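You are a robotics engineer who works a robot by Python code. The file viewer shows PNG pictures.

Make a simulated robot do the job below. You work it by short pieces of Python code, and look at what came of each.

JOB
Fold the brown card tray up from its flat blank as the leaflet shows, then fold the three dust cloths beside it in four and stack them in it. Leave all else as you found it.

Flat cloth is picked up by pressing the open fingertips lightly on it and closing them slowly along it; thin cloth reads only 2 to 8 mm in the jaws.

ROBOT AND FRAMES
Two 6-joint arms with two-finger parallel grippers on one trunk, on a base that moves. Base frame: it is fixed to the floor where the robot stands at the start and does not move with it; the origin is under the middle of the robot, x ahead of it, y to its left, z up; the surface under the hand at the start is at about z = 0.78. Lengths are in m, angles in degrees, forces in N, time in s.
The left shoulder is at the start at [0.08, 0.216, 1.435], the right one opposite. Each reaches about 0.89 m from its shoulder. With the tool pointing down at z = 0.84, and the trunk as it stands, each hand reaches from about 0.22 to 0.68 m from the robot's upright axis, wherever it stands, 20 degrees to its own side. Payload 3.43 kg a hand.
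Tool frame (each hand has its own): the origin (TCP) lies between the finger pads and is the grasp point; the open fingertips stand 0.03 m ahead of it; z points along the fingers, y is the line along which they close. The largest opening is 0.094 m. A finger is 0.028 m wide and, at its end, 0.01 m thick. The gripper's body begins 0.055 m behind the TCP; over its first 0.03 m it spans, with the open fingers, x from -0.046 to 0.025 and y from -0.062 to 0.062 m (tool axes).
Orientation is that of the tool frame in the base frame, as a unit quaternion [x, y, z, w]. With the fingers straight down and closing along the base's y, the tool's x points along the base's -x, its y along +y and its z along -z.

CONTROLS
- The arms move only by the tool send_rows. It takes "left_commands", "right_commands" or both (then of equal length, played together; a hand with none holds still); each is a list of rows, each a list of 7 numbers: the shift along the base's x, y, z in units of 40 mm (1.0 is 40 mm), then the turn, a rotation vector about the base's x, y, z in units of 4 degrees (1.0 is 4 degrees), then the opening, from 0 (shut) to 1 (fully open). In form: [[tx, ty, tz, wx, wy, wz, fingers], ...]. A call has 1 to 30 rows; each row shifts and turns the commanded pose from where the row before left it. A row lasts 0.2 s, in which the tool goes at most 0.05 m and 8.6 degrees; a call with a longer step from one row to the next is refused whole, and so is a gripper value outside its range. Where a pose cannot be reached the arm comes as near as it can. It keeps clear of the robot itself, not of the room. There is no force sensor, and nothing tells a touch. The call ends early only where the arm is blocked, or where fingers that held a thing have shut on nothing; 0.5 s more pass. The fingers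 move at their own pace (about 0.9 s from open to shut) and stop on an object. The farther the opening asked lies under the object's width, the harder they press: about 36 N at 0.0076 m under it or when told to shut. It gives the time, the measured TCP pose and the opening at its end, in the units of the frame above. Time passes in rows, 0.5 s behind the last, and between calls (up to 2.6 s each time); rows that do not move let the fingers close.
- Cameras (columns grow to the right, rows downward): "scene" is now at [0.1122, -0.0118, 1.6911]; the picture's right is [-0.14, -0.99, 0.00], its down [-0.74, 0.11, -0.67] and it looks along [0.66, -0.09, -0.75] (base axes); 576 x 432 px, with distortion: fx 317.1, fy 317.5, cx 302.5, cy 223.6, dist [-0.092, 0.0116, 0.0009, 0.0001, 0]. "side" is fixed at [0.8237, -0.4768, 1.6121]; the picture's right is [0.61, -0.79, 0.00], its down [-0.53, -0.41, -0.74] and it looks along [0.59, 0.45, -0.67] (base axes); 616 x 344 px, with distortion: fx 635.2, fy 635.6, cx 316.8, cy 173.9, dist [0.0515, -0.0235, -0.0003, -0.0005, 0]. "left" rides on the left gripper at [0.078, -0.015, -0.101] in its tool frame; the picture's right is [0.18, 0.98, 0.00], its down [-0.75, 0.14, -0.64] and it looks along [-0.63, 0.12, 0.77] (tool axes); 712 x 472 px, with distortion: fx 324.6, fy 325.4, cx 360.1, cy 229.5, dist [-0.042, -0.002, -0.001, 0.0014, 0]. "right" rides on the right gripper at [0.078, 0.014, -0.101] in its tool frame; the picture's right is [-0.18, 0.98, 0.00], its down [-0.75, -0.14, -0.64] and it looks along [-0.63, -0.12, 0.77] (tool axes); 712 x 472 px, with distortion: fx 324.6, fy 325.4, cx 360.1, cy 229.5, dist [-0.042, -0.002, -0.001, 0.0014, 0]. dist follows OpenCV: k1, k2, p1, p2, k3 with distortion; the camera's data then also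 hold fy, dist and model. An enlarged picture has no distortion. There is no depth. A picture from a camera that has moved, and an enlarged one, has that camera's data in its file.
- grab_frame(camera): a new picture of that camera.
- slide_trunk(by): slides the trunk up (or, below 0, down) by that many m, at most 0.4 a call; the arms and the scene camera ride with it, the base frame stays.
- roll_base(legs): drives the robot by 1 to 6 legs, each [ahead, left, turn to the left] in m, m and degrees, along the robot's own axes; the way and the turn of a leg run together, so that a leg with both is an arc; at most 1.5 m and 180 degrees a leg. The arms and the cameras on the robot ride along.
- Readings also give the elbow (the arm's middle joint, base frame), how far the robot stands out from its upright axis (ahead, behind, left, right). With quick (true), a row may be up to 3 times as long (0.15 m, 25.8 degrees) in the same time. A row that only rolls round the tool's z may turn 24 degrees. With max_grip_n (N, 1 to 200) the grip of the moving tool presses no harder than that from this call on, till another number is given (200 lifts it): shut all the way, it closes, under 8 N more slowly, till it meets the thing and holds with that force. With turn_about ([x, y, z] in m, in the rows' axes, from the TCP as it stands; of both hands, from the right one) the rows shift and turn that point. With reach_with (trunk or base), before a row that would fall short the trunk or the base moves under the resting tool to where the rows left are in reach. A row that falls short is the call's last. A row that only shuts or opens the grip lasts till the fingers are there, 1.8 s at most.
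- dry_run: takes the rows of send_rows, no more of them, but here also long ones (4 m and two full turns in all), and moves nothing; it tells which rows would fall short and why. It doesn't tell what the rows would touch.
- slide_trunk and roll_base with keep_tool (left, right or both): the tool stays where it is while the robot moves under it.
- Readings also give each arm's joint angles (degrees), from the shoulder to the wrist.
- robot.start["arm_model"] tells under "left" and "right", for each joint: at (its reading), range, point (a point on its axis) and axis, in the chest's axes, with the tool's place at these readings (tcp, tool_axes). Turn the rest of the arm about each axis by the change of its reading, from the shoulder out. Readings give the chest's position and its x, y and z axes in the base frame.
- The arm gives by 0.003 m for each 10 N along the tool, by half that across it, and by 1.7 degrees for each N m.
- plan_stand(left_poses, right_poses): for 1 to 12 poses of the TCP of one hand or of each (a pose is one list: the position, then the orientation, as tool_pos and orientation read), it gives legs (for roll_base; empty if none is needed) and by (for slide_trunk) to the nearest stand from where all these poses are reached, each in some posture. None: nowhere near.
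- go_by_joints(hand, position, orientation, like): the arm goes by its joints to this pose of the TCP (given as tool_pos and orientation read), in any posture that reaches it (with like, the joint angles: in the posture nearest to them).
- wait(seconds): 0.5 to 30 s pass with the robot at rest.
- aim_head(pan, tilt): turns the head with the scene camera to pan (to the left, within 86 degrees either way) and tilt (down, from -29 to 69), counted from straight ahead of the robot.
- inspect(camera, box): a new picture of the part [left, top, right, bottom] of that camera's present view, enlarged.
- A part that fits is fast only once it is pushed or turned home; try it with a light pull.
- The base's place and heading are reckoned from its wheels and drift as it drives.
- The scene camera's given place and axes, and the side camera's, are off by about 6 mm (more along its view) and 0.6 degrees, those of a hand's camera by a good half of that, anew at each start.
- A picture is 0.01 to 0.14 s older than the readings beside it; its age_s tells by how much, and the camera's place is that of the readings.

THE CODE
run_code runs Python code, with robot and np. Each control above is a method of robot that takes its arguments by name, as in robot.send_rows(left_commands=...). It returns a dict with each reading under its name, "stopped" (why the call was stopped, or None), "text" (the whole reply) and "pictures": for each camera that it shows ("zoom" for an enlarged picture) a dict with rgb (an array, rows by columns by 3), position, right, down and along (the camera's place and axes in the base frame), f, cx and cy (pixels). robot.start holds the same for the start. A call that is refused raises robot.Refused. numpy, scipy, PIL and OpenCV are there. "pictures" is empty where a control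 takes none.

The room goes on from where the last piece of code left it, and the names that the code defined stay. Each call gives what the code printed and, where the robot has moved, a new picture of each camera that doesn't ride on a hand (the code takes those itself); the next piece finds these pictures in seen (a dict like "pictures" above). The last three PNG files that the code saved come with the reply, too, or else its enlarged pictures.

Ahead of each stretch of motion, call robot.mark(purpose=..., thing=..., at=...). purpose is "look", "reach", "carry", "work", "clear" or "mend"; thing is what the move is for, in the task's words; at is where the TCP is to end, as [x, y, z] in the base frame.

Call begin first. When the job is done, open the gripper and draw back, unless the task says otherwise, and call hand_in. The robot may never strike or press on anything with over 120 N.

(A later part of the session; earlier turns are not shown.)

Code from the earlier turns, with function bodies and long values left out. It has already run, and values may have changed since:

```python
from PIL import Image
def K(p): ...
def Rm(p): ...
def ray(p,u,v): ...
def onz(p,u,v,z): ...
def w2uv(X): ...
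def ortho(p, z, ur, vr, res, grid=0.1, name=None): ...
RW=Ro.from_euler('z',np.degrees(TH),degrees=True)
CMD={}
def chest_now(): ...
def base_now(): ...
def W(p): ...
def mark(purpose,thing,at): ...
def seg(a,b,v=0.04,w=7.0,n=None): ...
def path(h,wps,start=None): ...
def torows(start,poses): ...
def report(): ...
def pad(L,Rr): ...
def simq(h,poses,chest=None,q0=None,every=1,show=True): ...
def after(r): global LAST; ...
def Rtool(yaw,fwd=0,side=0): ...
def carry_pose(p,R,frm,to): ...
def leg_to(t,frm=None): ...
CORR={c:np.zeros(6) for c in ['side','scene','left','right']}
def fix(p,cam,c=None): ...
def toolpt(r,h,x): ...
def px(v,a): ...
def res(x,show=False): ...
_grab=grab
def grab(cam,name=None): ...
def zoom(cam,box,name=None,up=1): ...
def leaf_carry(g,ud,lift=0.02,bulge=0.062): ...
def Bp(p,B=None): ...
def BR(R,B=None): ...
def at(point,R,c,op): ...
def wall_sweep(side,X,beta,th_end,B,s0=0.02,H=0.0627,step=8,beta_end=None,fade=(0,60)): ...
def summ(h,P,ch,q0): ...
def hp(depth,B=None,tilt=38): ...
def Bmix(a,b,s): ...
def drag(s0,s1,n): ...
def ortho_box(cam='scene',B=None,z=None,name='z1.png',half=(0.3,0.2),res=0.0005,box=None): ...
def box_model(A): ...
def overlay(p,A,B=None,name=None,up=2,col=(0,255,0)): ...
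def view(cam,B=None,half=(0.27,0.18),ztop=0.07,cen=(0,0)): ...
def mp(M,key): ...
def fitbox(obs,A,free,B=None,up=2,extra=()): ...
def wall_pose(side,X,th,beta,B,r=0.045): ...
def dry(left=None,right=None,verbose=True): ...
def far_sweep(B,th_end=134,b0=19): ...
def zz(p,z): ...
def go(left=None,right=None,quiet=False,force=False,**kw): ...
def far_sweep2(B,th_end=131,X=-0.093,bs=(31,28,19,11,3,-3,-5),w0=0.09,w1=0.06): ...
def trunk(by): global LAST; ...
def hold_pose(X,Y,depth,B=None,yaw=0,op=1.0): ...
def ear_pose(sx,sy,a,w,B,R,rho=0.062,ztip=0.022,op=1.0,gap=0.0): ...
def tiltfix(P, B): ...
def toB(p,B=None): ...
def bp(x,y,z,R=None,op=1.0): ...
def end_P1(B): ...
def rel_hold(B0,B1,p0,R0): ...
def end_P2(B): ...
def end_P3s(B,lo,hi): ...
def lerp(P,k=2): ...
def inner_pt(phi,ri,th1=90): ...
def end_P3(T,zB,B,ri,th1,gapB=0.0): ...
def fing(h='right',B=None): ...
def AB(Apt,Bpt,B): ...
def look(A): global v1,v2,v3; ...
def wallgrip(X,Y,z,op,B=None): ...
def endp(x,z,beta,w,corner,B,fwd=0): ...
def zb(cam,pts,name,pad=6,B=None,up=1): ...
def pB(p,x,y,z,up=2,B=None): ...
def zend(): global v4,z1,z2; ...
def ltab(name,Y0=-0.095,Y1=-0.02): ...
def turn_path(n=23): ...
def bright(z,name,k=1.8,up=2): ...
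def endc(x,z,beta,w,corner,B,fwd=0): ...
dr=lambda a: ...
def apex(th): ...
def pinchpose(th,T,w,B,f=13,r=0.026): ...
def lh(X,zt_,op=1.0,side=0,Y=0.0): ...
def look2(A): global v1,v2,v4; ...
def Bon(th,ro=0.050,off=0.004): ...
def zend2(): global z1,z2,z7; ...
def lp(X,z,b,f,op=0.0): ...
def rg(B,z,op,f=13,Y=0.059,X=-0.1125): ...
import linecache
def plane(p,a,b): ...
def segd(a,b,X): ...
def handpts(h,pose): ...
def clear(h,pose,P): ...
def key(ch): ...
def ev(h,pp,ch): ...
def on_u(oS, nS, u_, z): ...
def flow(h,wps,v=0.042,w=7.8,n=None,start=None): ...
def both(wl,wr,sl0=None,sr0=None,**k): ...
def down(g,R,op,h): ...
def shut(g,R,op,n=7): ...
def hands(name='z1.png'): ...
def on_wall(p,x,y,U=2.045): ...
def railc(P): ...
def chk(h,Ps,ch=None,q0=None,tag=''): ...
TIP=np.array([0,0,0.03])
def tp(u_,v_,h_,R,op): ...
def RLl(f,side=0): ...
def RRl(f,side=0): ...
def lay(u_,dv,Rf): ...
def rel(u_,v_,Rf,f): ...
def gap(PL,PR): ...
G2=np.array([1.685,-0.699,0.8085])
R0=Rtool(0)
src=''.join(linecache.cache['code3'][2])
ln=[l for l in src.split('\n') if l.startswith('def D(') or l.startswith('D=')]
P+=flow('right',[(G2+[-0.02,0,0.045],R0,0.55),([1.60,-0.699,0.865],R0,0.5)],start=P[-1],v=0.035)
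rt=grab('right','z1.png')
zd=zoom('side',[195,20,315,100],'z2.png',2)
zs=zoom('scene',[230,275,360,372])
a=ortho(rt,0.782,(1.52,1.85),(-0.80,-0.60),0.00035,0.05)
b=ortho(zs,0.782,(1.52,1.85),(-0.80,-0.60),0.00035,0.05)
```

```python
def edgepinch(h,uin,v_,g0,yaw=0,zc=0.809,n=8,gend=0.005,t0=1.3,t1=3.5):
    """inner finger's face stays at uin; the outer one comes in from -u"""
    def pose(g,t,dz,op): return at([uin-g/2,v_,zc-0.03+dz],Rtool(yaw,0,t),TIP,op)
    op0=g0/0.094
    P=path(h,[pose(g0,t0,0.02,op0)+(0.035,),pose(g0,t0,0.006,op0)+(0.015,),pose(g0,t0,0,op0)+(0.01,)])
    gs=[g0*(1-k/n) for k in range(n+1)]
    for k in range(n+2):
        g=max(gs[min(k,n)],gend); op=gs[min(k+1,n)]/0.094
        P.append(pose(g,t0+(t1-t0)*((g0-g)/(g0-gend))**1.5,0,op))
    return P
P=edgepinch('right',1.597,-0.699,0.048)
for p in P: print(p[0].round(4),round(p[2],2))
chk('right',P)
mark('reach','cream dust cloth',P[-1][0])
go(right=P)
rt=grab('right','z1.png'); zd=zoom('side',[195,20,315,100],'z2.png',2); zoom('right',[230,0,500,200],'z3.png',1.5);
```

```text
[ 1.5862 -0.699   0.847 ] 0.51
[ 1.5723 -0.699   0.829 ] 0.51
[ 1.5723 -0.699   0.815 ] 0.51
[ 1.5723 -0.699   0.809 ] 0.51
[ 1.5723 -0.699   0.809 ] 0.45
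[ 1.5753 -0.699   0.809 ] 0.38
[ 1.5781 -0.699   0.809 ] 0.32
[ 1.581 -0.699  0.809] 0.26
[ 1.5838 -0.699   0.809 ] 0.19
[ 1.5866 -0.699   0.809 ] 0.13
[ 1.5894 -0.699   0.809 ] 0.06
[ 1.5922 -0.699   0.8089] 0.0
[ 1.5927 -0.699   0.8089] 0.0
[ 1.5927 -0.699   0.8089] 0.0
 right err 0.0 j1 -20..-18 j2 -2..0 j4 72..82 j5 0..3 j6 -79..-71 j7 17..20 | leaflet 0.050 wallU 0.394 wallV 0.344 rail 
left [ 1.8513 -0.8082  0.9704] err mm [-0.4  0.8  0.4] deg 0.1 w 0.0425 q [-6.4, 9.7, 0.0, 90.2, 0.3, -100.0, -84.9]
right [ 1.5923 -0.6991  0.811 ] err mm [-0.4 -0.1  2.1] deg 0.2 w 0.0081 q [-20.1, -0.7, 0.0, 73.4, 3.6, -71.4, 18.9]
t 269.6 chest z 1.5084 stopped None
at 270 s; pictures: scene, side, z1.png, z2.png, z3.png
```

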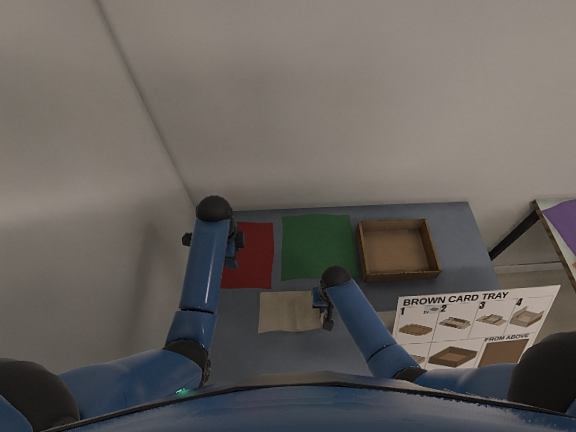

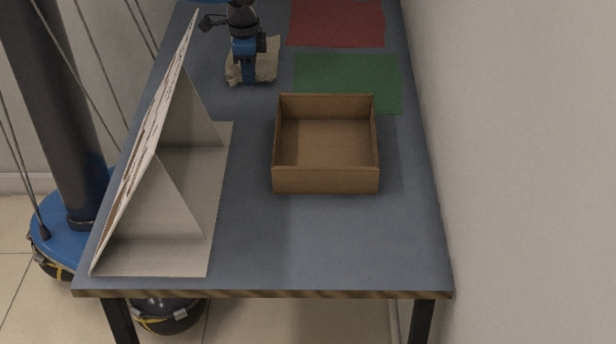

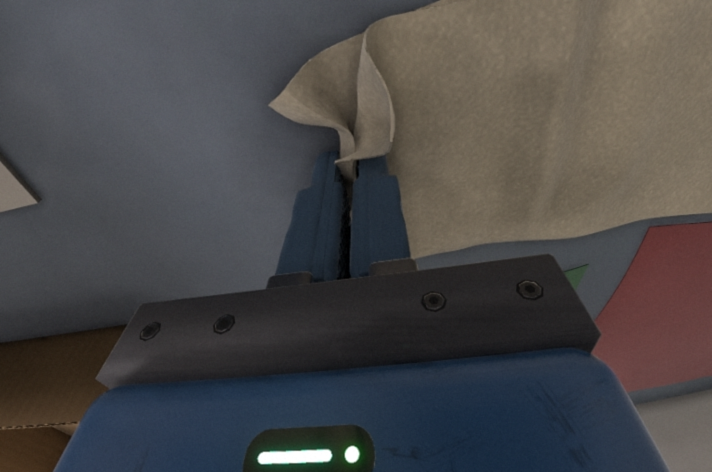

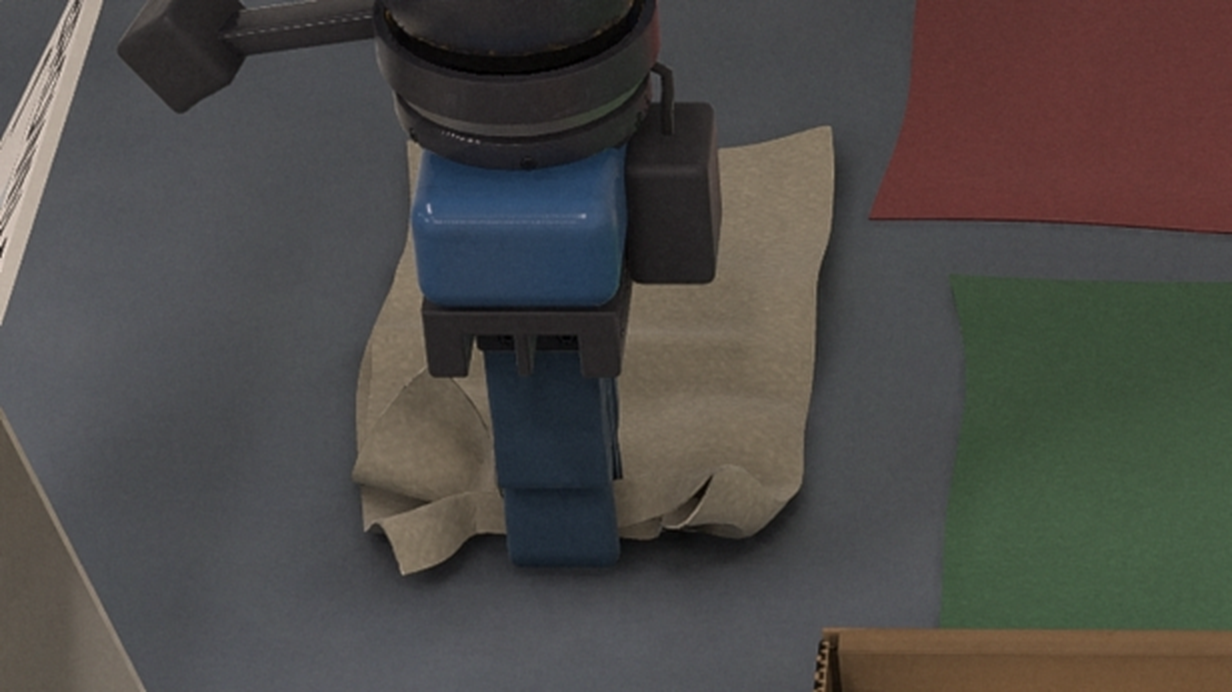

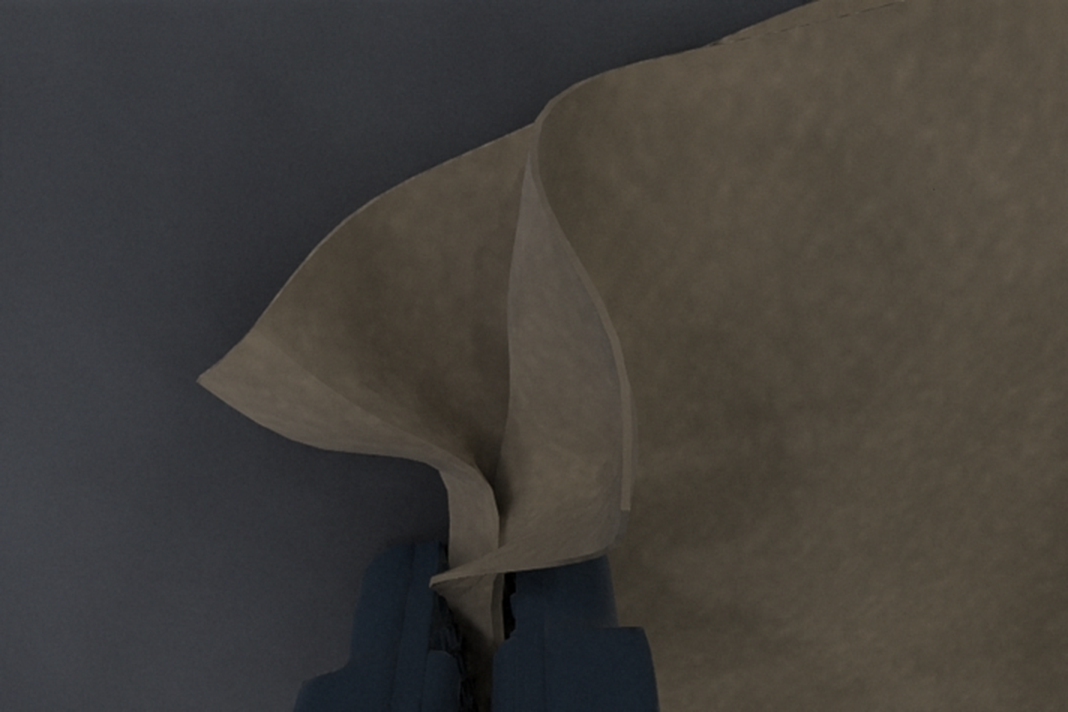

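```python
ZL=[(0,0.205),(0.05,0.16),(0.10,0.11),(0.105,0.08),(0.075,0.055),(0.045,0.025),(0.035,0.01)]
def show(h,P,ch=None):
    o=chk(h,P,ch); print('   j4',[int(x[0][3]) for x in o],'j6',[int(x[0][5]) for x in o],'cl',[round(float(clear(h,p,x[3])[0]),3) for p,x in zip(P,o)])
for uc in (1.32,1.35):
  for v0 in (-0.815,-0.83):
    for le in (0,8):
        print('V',uc,v0,le)
        show('right',[tp(uc,v0-x,h_,Rtool(-90,l),0) for (x,h_),l in zip(ZL,[0,0,0,2,4,le/2+3,le])])
for vc in (-0.86,-0.875):
    print('U',vc)
    show('right',[tp(1.285+x,vc,h_,Rtool(0,l,s_),0) for (x,h_),l,s_ in zip(ZL,[0,0,0,0,0,2,5],[0,0,0,0,3,8,12])])
print('apex')
for le in (0,8,14): show('right',[tp(1.56,-0.74,0.215,Rtool(0,le),0),tp(1.50,-0.82,0.28,Rtool(-45,le),0),tp(1.42,-0.83,0.28,Rtool(-75,le),0),tp(1.35,-0.82,0.275,Rtool(-90,le),0)])
```

```text
V 1.32 -0.815 0
 right err 0.0 j1 15..19 j2 15..39 j4 24..90 j5 0..1 j6 -106..-57 j7 70..74 | leaflet 0.031 wallU 0.518 wallV 0.111 rail 
   j4 [90, 71, 40, 26, 38, 37, 24] j6 [-106, -94, -76, -64, -65, -62, -57] cl [0.061, 0.059, 0.093, 0.1, 0.052, 0.031, 0.045]
V 1.32 -0.815 8
 right err 0.0 j1 15..19 j2 15..39 j4 26..90 j5 0..3 j6 -106..-58 j7 69..74 | leaflet 0.012 wallU 0.518 wallV 0.111 rail 
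   j4 [90, 71, 40, 26, 38, 43, 42] j6 [-106, -94, -76, -64, -65, -61, -58] cl [0.061, 0.059, 0.093, 0.1, 0.052, 0.018, 0.012]
V 1.32 -0.83 0
 right err 4.3 j1 15..18 j2 17..47 j4 12..87 j5 0..1 j6 -105..-51 j7 71..74 | leaflet 0.053 wallU 0.518 wallV 0.096 rail 
   j4 [87, 67, 31, 12, 28, 26, 12] j6 [-105, -92, -72, -56, -61, -57, -51] cl [0.063, 0.068, 0.116, 0.133, 0.074, 0.053, 0.072]
V 1.32 -0.83 8
 right err 3.8 j1 15..18 j2 17..47 j4 12..87 j5 0..3 j6 -105..-55 j7 69..74 | leaflet 0.022 wallU 0.518 wallV 0.096 rail 
   j4 [87, 67, 31, 12, 28, 36, 35] j6 [-105, -92, -72, -56, -61, -58, -55] cl [0.063, 0.068, 0.116, 0.133, 0.074, 0.03, 0.022]
V 1.35 -0.815 0
 right err 0.0 j1 12..15 j2 13..36 j4 31..92 j5 0..1 j6 -106..-61 j7 74..77 | leaflet 0.024 wallU 0.518 wallV 0.111 rail 
   j4 [92, 73, 44, 33, 42, 41, 31] j6 [-106, -95, -78, -67, -67, -64, -61] cl [0.06, 0.056, 0.085, 0.088, 0.044, 0.024, 0.032]
V 1.35 -0.815 8
 right err 0.0 j1 12..15 j2 13..36 j4 33..92 j5 0..2 j6 -106..-59 j7 73..77 | leaflet 0.008 wallU 0.518 wallV 0.111 rail 
   j4 [92, 73, 44, 33, 42, 47, 46] j6 [-106, -95, -78, -67, -67, -62, -59] cl [0.06, 0.056, 0.085, 0.088, 0.044, 0.014, 0.008]
V 1.35 -0.83 0
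 right err 0.5 j1 12..15 j2 16..47 j4 12..89 j5 0..1 j6 -105..-51 j7 74..77 | leaflet 0.041 wallU 0.518 wallV 0.096 rail 
   j4 [89, 69, 36, 12, 34, 33, 12] j6 [-105, -93, -74, -57, -63, -60, -51] cl [0.061, 0.064, 0.106, 0.134, 0.063, 0.041, 0.072]
V 1.35 -0.83 8
 right err 0.2 j1 12..15 j2 16..47 j4 12..89 j5 0..2 j6 -105..-56 j7 73..77 | leaflet 0.015 wallU 0.518 wallV 0.096 rail 
   j4 [89, 69, 36, 12, 34, 41, 40] j6 [-105, -93, -74, -57, -63, -60, -56] cl [0.061, 0.064, 0.106, 0.134, 0.063, 0.023, 0.015]
U -0.86
 right err 3.8 j1 9..23 j2 19..38 j4 12..77 j5 0..16 j6 -101..-51 j7 -33..-9 | leaflet 0.029 wallU 0.518 wallV 0.183 rail 
   j4 [77, 74, 66, 59, 48, 27, 12] j6 [-101, -95, -86, -80, -74, -62, -51] cl [0.077, 0.055, 0.036, 0.029, 0.032, 0.047, 0.062]
U -0.875
 right err 10.2 j1 9..22 j2 22..40 j4 12..73 j5 0..16 j6 -100..-51 j7 -32..-9 | leaflet 0.039 wallU 0.518 wallV 0.168 rail 
   j4 [73, 70, 62, 54, 41, 12, 12] j6 [-100, -93, -85, -78, -71, -54, -51] cl [0.085, 0.063, 0.044, 0.039, 0.046, 0.08, 0.067]
apex
 right err 10.2 j1 -15..15 j2 1..16 j4 101..109 j5 0..0 j6 -114..-111 j7 14..74 | leaflet 0.083 wallU 0.423 wallV 0.188 rail 
   j4 [109, 105, 102, 101] j6 [-111, -114, -114, -114] cl [0.097, 0.086, 0.083, 0.083]
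 right err 0.0 j1 -16..16 j2 -2..12 j4 106..114 j5 -2..2 j6 -113..-104 j7 15..74 | leaflet 0.084 wallU 0.423 wallV 0.201 rail 
   j4 [114, 110, 108, 106] j6 [-104, -113, -112, -112] cl [0.087, 0.089, 0.084, 0.084]
 right err 0.0 j1 -17..17 j2 -6..9 j4 110..117 j5 -4..4 j6 -107..-97 j7 16..74 | leaflet 0.080 wallU 0.423 wallV 0.211 rail 
   j4 [117, 114, 112, 110] j6 [-97, -107, -107, -106] cl [0.08, 0.092, 0.085, 0.085]
at 270 s; pictures: none, as the robot has not moved
```

```python
UC=1.335
P=flow('right',[tp(1.60,-0.70,0.05,Rtool(0,0,2),0),tp(1.60,-0.715,0.15,Rtool(-5,2),0),tp(1.575,-0.755,0.245,Rtool(-20,7),0),tp(1.49,-0.815,0.29,Rtool(-50,9),0),tp(1.40,-0.828,0.29,Rtool(-78,9),0),tp(UC,-0.826,0.265,Rtool(-90,6),0)],v=0.034,w=7)
print(len(P)); show('right',P); print('gap',gap([CMD['left']],P))
mark('carry','cream dust cloth',P[-1][0])
go(right=P)
rt=grab('right','z1.png'); zd=zoom('side',[220,0,420,200],'z2.png',2); zs=zoom('scene',[340,180,480,300],'z3.png',1.5)
```

```text
19
 right err 0.0 j1 -22..17 j2 -3..14 j4 80..115 j5 -2..2 j6 -114..-77 j7 21..72 | leaflet 0.067 wallU 0.381 wallV 0.204 rail 
   j4 [80, 87, 93, 99, 104, 108, 112, 114, 115, 115, 114, 113, 113, 112, 111, 110, 109, 106, 102] j6 [-77, -83, -89, -94, -99, -103, -107, -110, -112, -113, -114, -114, -114, -114, -114, -113, -113, -113, -111] cl [0.067, 0.076, 0.086, 0.098, 0.102, 0.102, 0.106, 0.109, 0.105, 0.1, 0.096, 0.093, 0.091, 0.088, 0.087, 0.088, 0.088, 0.085, 0.081]
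gap 0.14961764733118935
left [ 1.851  -0.8087  0.9701] err mm [-0.7  0.3  0.1] deg 0.0 w 0.0425 q [-6.4, 9.7, 0.0, 90.2, 0.3, -100.0, -84.9]
right [ 1.3339 -0.8226  1.0751] err mm [-1.1  0.2 -0.7] deg 0.4 w 0.0037 q [18.3, 14.8, 0.0, 102.3, 2.4, -111.6, 72.7]
t 273.9 chest z 1.5084 stopped None
at 275 s; pictures: scene, side, z1.png, z2.png, z3.png
```

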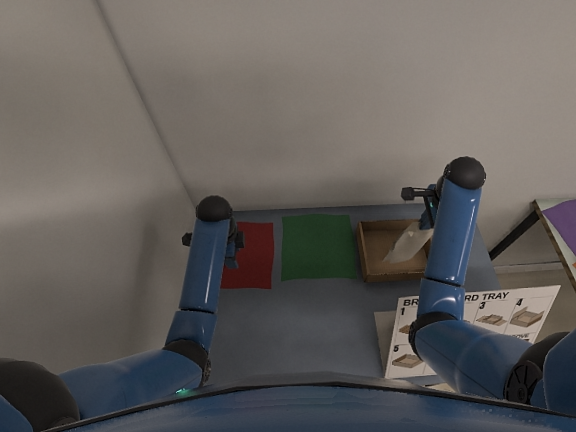

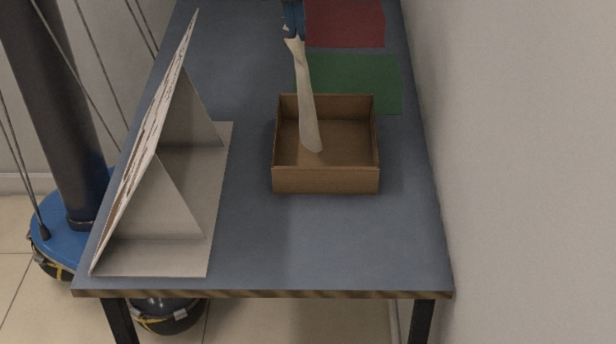

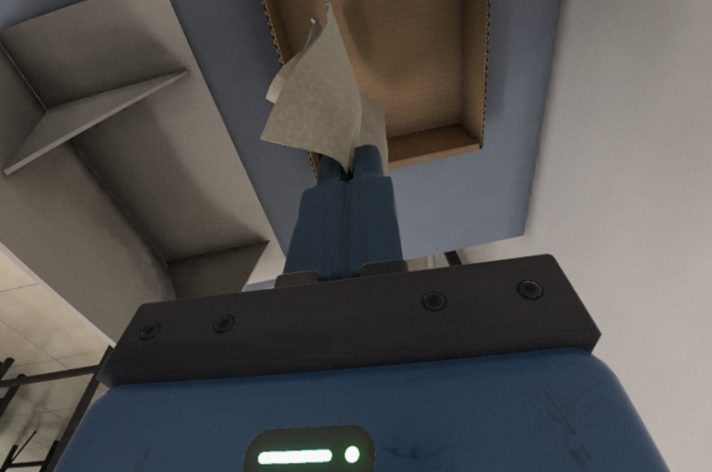

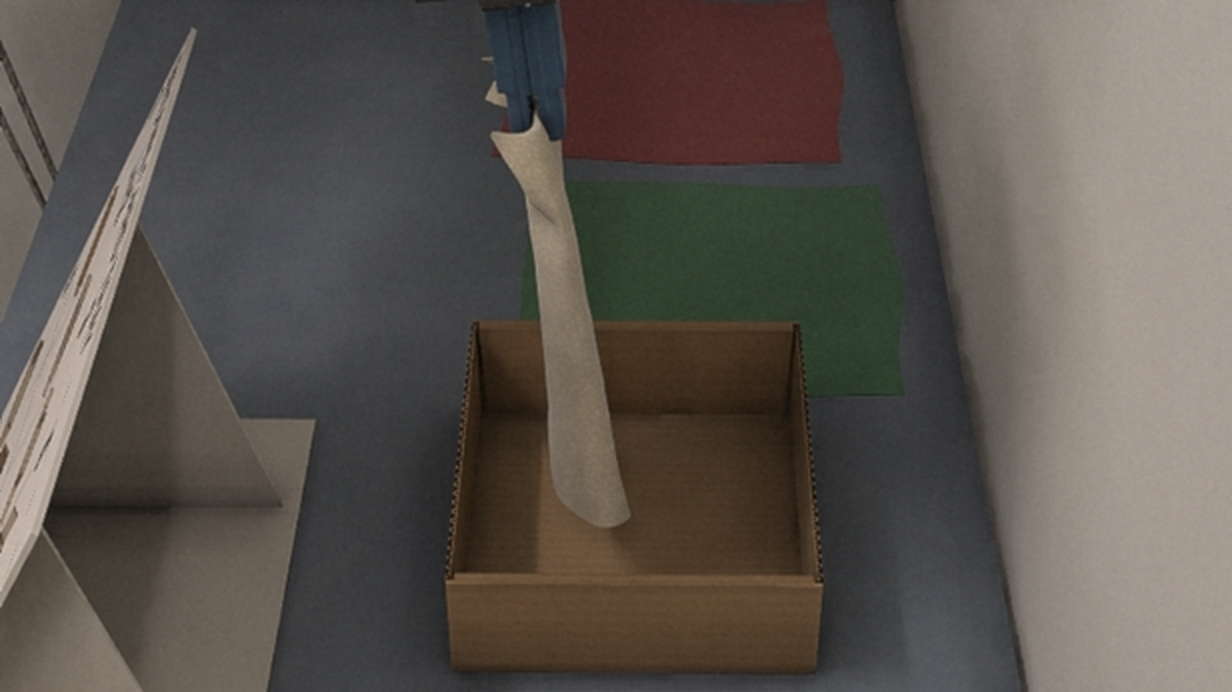

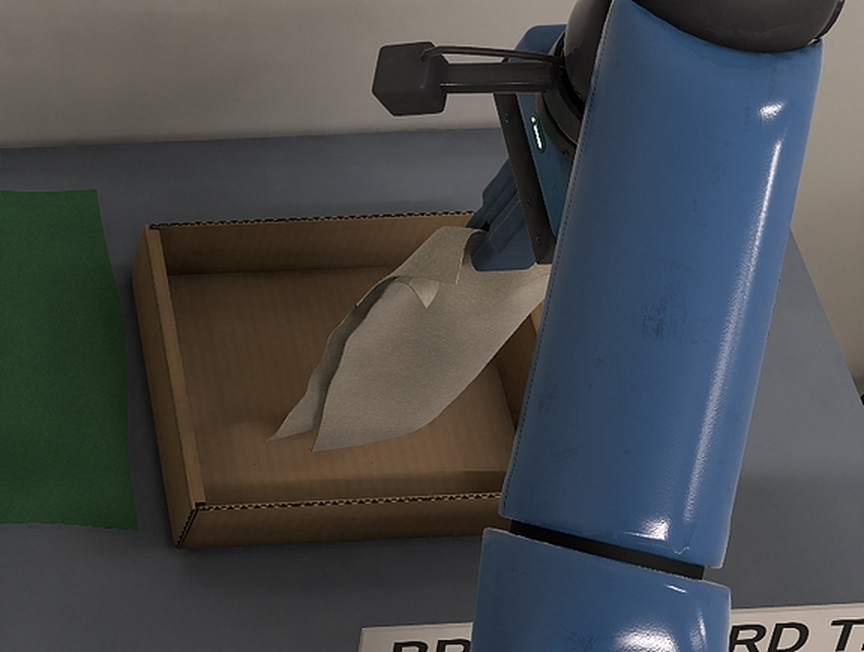

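```python
p_=_grab('side'); CORR['side']=CORR['side'].copy(); CORR['side'][:3]+=Rm(p_)@RW.apply([-0.003,0.008,0])
zd=zoom('side',[220,0,420,200]); zs=zoom('scene',[340,180,480,300])
def on_ax(p,x,y,ax,val):
    o,d=ray(p,x,y); o=w2uv(o); d=RW.inv().apply(d); return (o+d*(val-o[ax])/d[ax]).round(4)
for uu in (1.27,1.285): print('tube',[on_ax(zd,x/2,y/2,0,uu) for x,y in ((556,490),(605,526),(629,516))])
for vv in (-0.825,-0.84): print('corners',[on_ax(zs,x/1.5,y/1.5,1,vv) for x,y in ((270,439),(314,451),(420,432))])
print('tray rim',[w2uv(onz(zs,x/1.5,y/1.5,0.847)).round(4) for x,y in ((150,225),(200,506))],[w2uv(onz(zd,x/2,y/2,0.847)).round(4) for x,y in ((472,323),(800,323),(446,581),(823,581))])
```

```text
tube [array([ 1.27  , -0.8337,  0.8717]), array([ 1.27  , -0.8594,  0.8471]), array([ 1.27  , -0.8722,  0.8541])]
tube [array([ 1.285 , -0.833 ,  0.8594]), array([ 1.285 , -0.8592,  0.8344]), array([ 1.285 , -0.8722,  0.8416])]
corners [array([ 1.4063, -0.825 ,  0.8346]), array([ 1.3746, -0.825 ,  0.8138]), array([ 1.3153, -0.825 ,  0.8347])]
corners [array([ 1.3962, -0.84  ,  0.801 ]), array([ 1.3634, -0.84  ,  0.7795]), array([ 1.3019, -0.84  ,  0.8012])]
tray rim [array([ 1.4593, -0.9716,  0.847 ]), array([ 1.4583, -0.7794,  0.847 ])] [array([ 1.4576, -0.7776,  0.847 ]), array([ 1.4591, -0.9734,  0.847 ]), array([ 1.2251, -0.7774,  0.847 ]), array([ 1.2268, -0.9731,  0.847 ])]
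at 276 s; pictures: 884_zoom.png, 885_zoom.png
```

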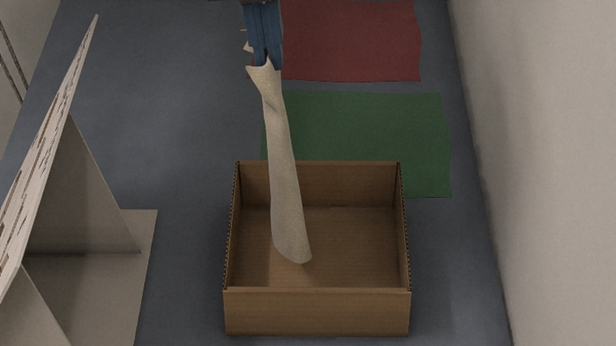

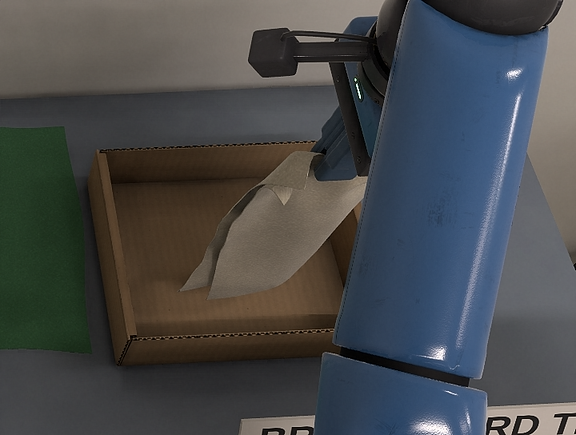

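```python
P=flow('right',[tp(UC+0.003,-0.803,0.225,Rtool(-98,1),0),tp(UC+0.005,-0.815,0.196,Rtool(-98,0),0),tp(UC+0.005,-0.857,0.163,Rtool(-94,0),0),tp(UC+0.005,-0.902,0.122,Rtool(-90,0),0)],v=0.02,w=5)
print(len(P)); show('right',P)
mark('work','cream dust cloth',[UC,-0.85,0.825])
go(right=P)
rt=grab('right','z1.png'); zd=zoom('side',[250,40,410,190],'z2.png',2); zs=zoom('scene',[340,190,460,295],'z3.png',1.5)
```

```text
10
 right err 0.0 j1 14..18 j2 12..29 j4 53..102 j5 0..1 j6 -111..-83 j7 75..81 | leaflet 0.053 wallU 0.518 wallV 0.126 rail 
   j4 [102, 99, 96, 91, 86, 80, 75, 68, 61, 53] j6 [-111, -110, -108, -105, -102, -99, -95, -92, -87, -83] cl [0.076, 0.07, 0.063, 0.057, 0.054, 0.053, 0.054, 0.057, 0.063, 0.073]
left [ 1.8515 -0.8093  0.9697] err mm [-0.2 -0.3 -0.3] deg 0.0 w 0.0425 q [-6.4, 9.7, 0.0, 90.2, 0.2, -100.0, -84.9]
right [ 1.3401 -0.9025  0.933 ] err mm [ 0.1 -0.5  0. ] deg 0.3 w 0.0037 q [14.2, 29.6, 0.0, 53.9, 0.3, -83.3, 75.9]
t 278.0 chest z 1.5084 stopped None
at 279 s; pictures: scene, side, z1.png, z2.png, z3.png
```

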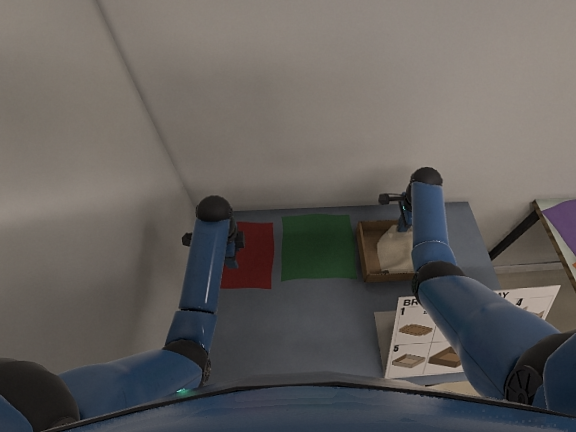

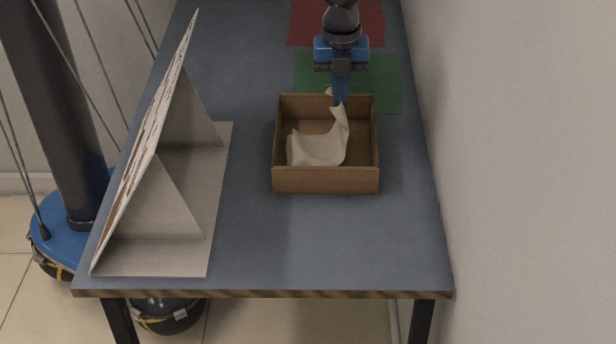

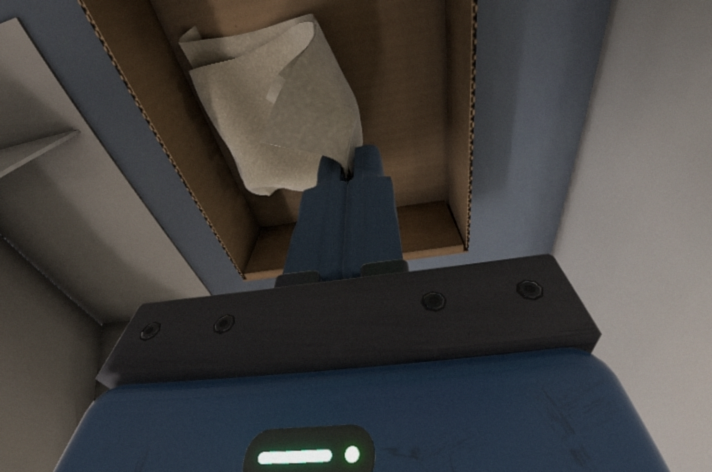

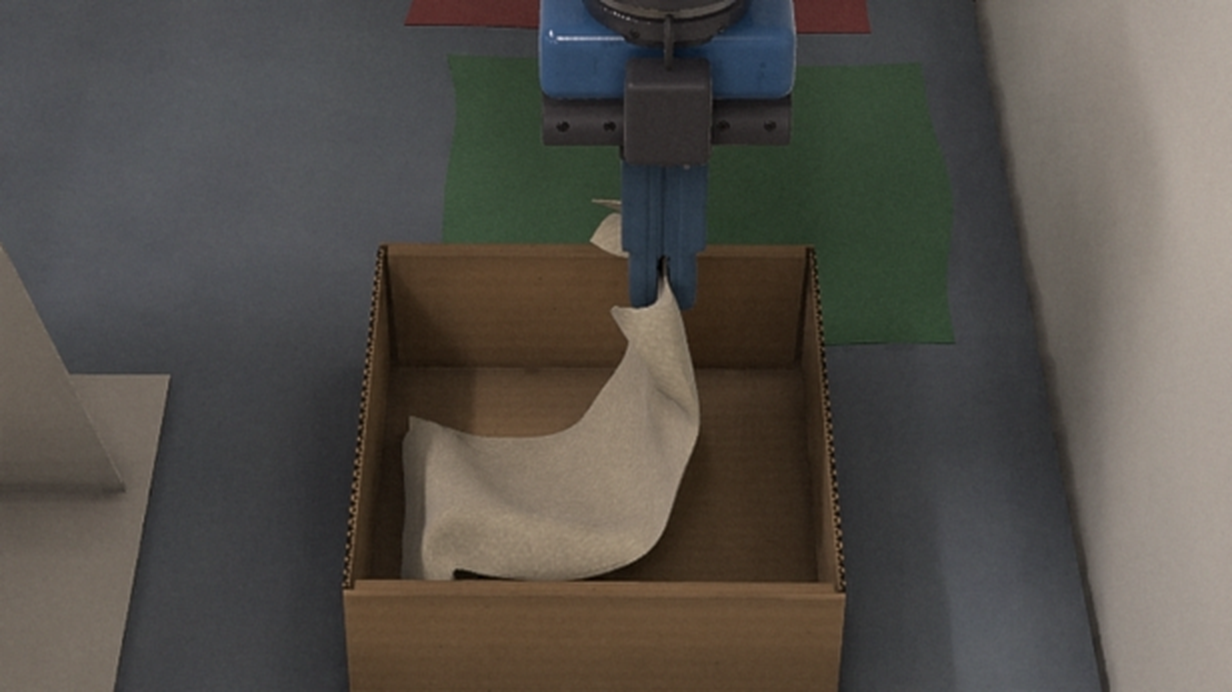

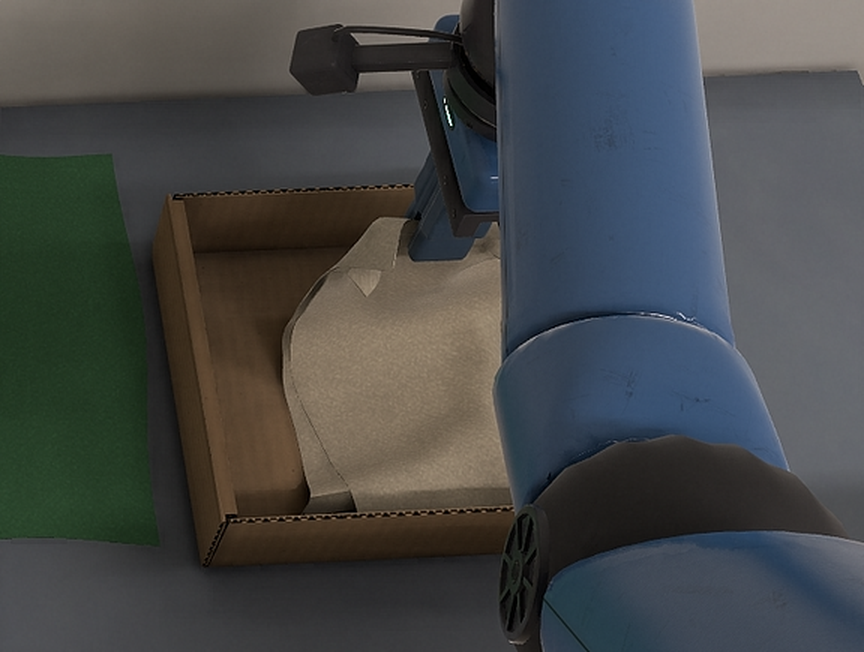

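```python
zoom('right',[160,0,340,120],'z1.png',1.5); zd=zoom('side',[270,115,360,175],'z2.png',2)
rt=grab('right'); zs=zoom('scene',[355,205,450,290])
a=ortho(rt,0.785,(1.20,1.48),(-1.0,-0.75),0.0004,0.05); b=ortho(zs,0.785,(1.20,1.48),(-1.0,-0.75),0.0004,0.05); Image.fromarray(np.hstack([a,b])).save('z3.png')
```

```text
at 279 s; pictures: z1.png, z2.png, z3.png
```

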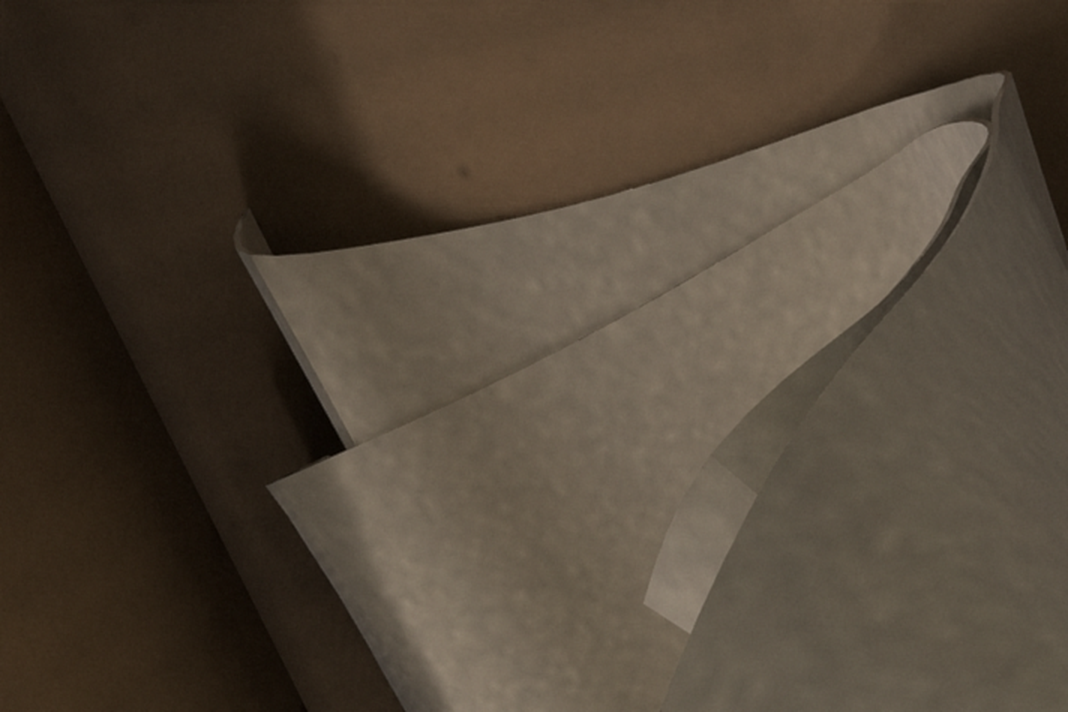

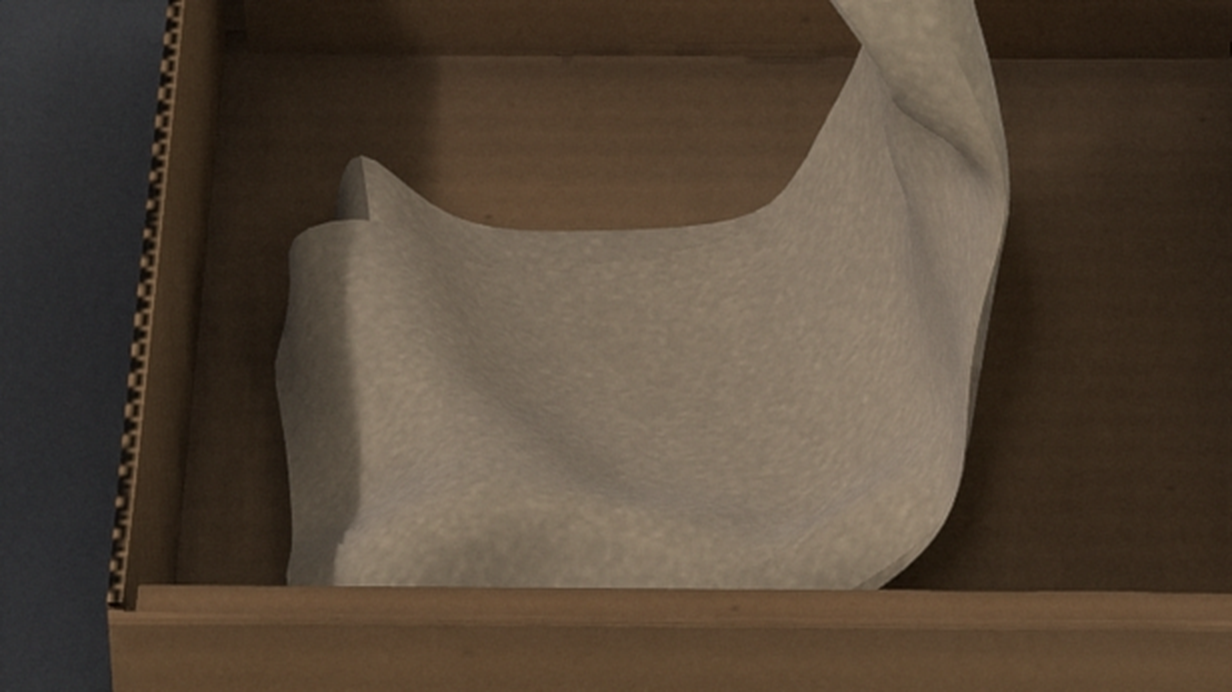

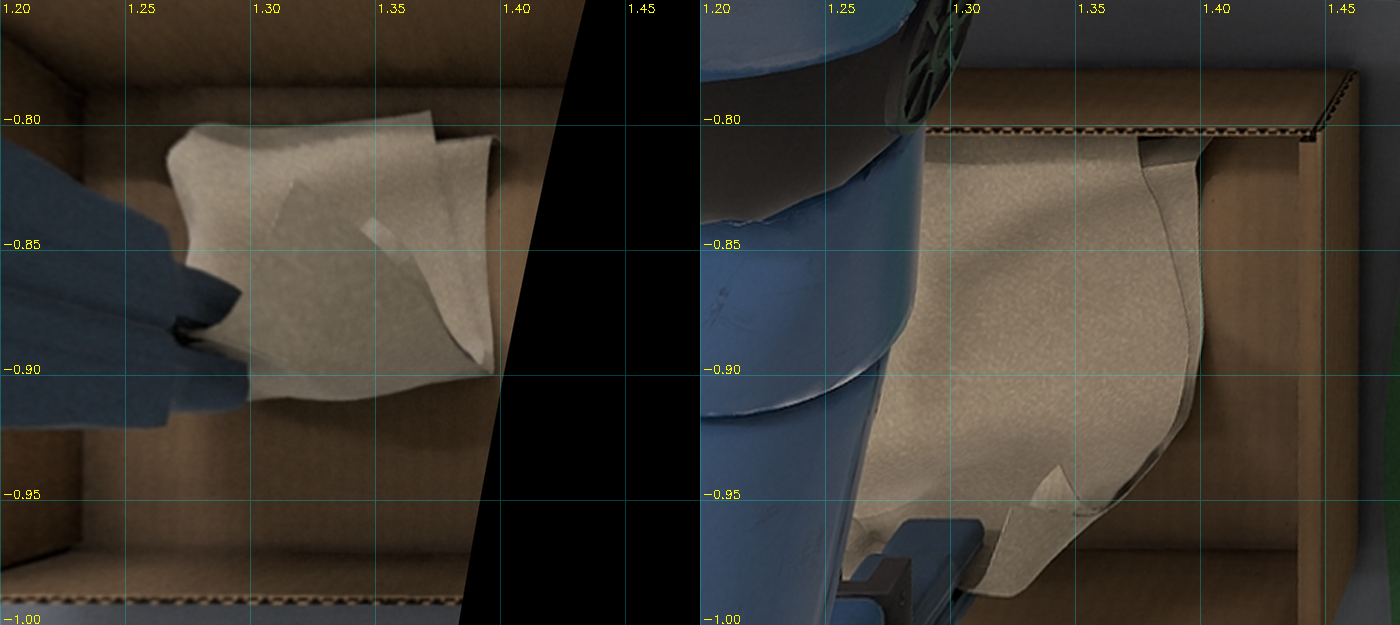

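```python
P=flow('right',[tp(UC+0.005,-0.932,0.113,Rtool(-90,6),0),tp(UC+0.005,-0.955,0.102,Rtool(-90,12),0)],v=0.02,w=5)
print(len(P)); show('right',P)
go(right=P)
rt=grab('right','z1.png'); zd=zoom('side',[260,70,390,185],'z2.png',2); zs=zoom('scene',[355,205,450,290])
a=ortho(rt,0.785,(1.20,1.48),(-1.0,-0.75),0.0004,0.05); b=ortho(zs,0.785,(1.20,1.48),(-1.0,-0.75),0.0004,0.05); Image.fromarray(np.hstack([a,b])).save('z3.png')
```

```text
3
 right err 0.0 j1 13..13 j2 30..32 j4 43..50 j5 0..3 j6 -77..-64 j7 74..75 | leaflet 0.076 wallU 0.517 wallV 0.092 rail 
   j4 [50, 47, 43] j6 [-77, -71, -64] cl [0.076, 0.077, 0.076]
left [ 1.8514 -0.8087  0.97  ] err mm [-0.3  0.3  0. ] deg 0.0 w 0.0425 q [-6.4, 9.7, 0.0, 90.2, 0.3, -100.0, -84.9]
right [ 1.3395 -0.9489  0.9124] err mm [-0.5 -0.1  0.1] deg 0.1 w 0.0037 q [14.1, 32.8, 0.0, 43.6, 3.3, -64.8, 74.9]
t 280.1 chest z 1.5084 stopped None
at 280 s; pictures: scene, side, z1.png, z2.png, z3.png
```

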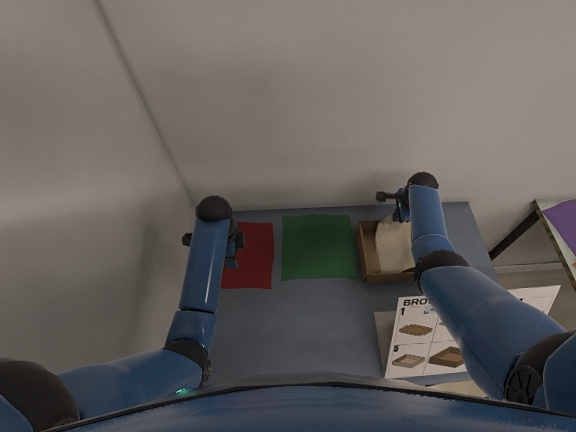

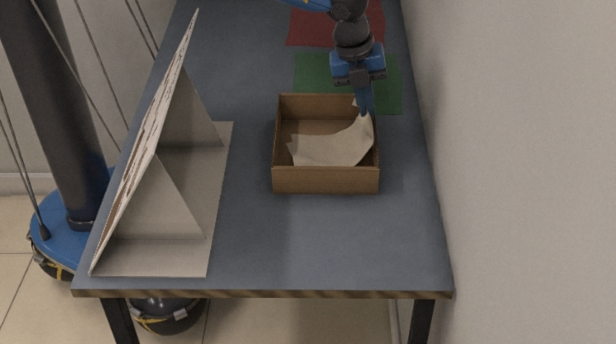

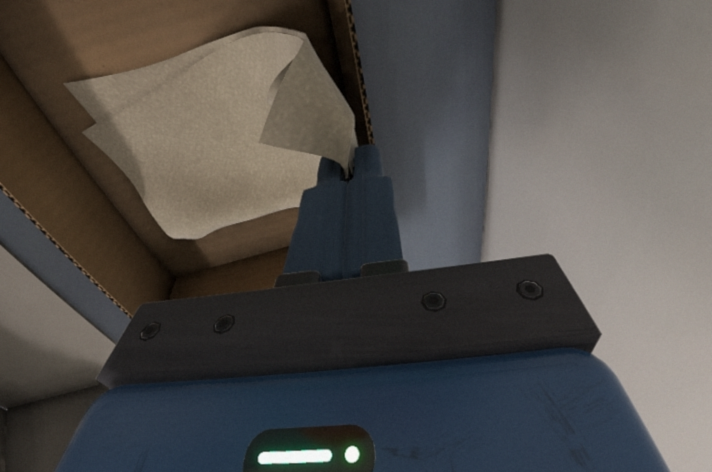

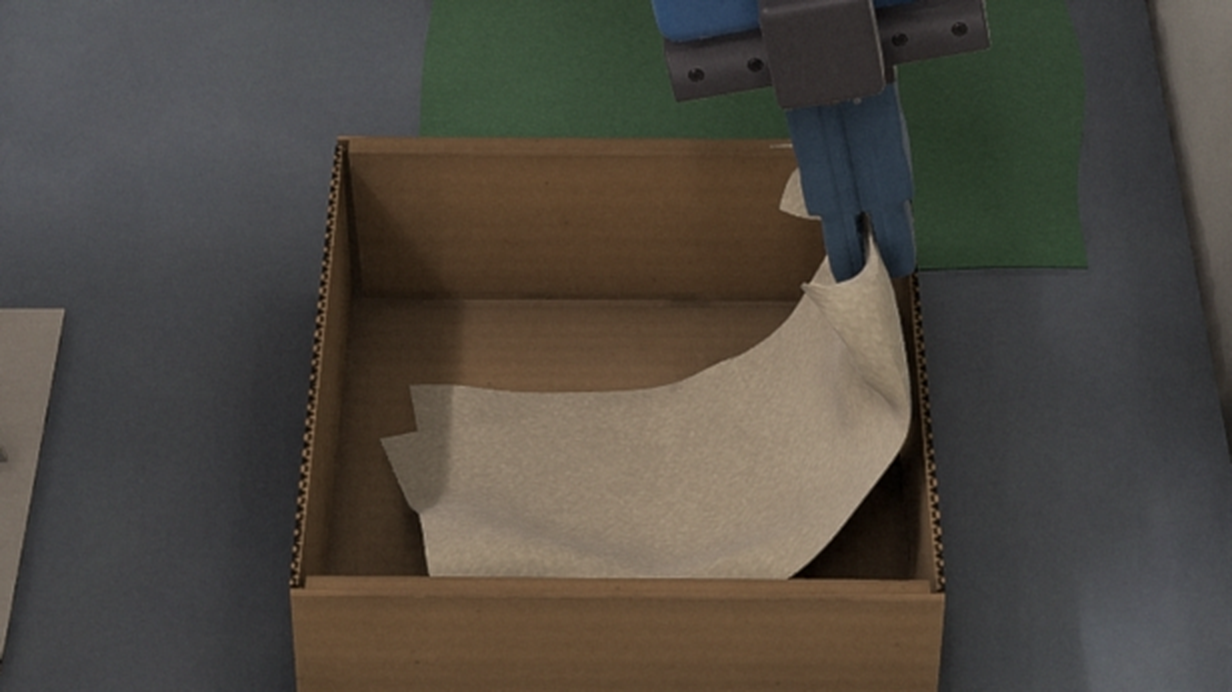

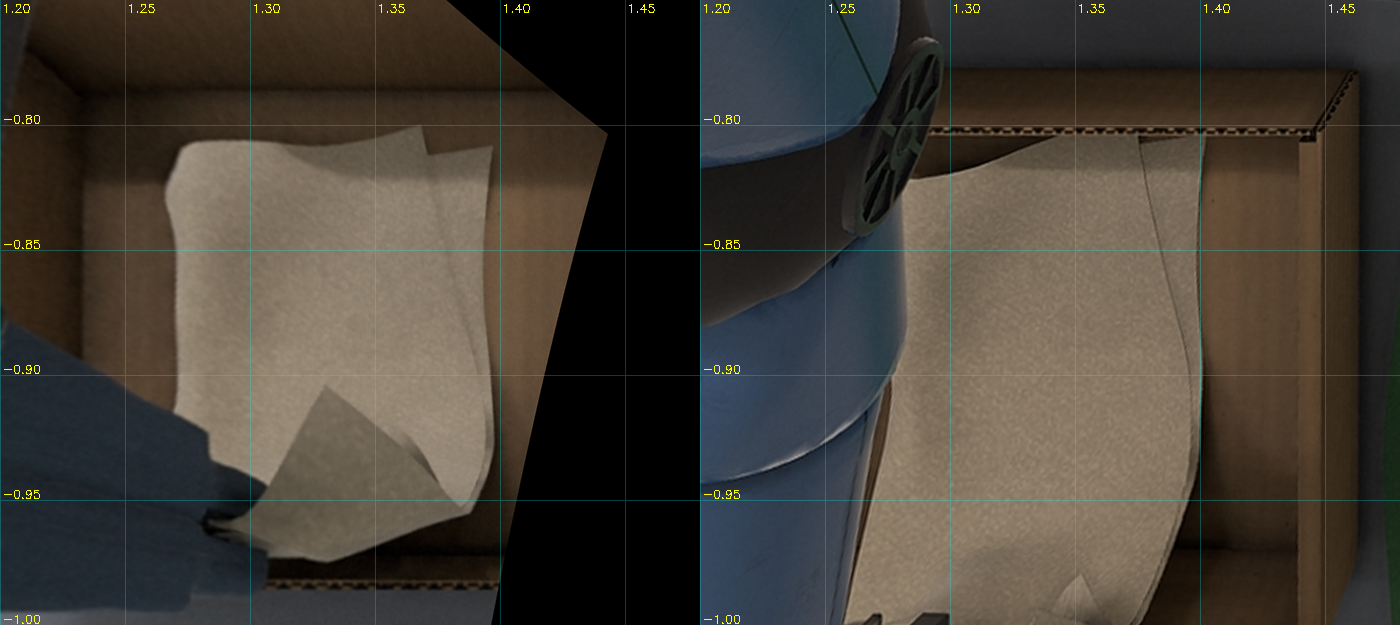

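```python
P=flow('right',[tp(UC+0.004,-0.925,0.078,Rtool(-90,5),0),tp(UC+0.003,-0.885,0.062,Rtool(-90,1),0),tp(UC+0.002,-0.852,0.038,Rtool(-90,0),0),tp(UC+0.002,-0.843,0.016,Rtool(-90,0),0)],v=0.02,w=5)
print(len(P)); show('right',P)
```

```text
8
 right err 0.0 j1 14..16 j2 25..35 j4 35..44 j5 0..2 j6 -70..-64 j7 73..75 | leaflet 0.024 wallU 0.517 wallV 0.100 rail 
   j4 [39, 35, 38, 40, 43, 44, 43, 37] j6 [-64, -65, -67, -70, -70, -70, -68, -64] cl [0.079, 0.08, 0.068, 0.056, 0.044, 0.033, 0.026, 0.024]
at 280 s; pictures: none, as the robot has not moved
```

```python
P=flow('right',[tp(UC+0.004,-0.925,0.078,Rtool(-90,5),0),tp(UC+0.003,-0.885,0.062,Rtool(-90,0),0),tp(UC+0.002,-0.852,0.038,Rtool(-90,-2),0),tp(UC+0.002,-0.843,0.016,Rtool(-90,-1),0)],v=0.02,w=5)
P+=[tp(UC+0.002,-0.839,0.015,Rtool(-90,-1),0.15),tp(UC+0.002,-0.833,0.015,Rtool(-90,-2),0.3),tp(UC+0.002,-0.828,0.015,Rtool(-90,-3),0.4),tp(UC+0.002,-0.826,0.015,Rtool(-90,-4),0.4)]
print(len(P)); show('right',P)
go(right=P)
rt=grab('right','z1.png'); zd=zoom('side',[260,90,390,185],'z2.png',2); zs=zoom('scene',[355,205,450,290],'z3.png',1.5)
```

```text
12
 right err 0.0 j1 14..16 j2 26..35 j4 35..41 j5 -1..2 j6 -71..-64 j7 73..75 | leaflet 0.022 wallU 0.517 wallV 0.100 rail 
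   j4 [39, 35, 37, 39, 40, 41, 39, 35, 37, 38, 38, 37] j6 [-64, -65, -67, -70, -71, -71, -69, -64, -65, -66, -67, -68] cl [0.079, 0.08, 0.07, 0.06, 0.049, 0.039, 0.032, 0.028, 0.024, 0.023, 0.022, 0.024]
left [ 1.8515 -0.8088  0.97  ] err mm [-0.2  0.2  0. ] deg 0.0 w 0.0425 q [-6.4, 9.7, 0.0, 90.2, 0.3, -100.0, -84.9]
right [ 1.3368 -0.8283  0.8262] err mm [-0.2 -0.2  0.3] deg 0.3 w 0.0377 q [16.4, 26.8, 0.0, 37.7, -0.9, -68.4, 74.0]
t 282.9 chest z 1.5084 stopped None
at 283 s; pictures: scene, side, z1.png, z2.png, z3.png
```

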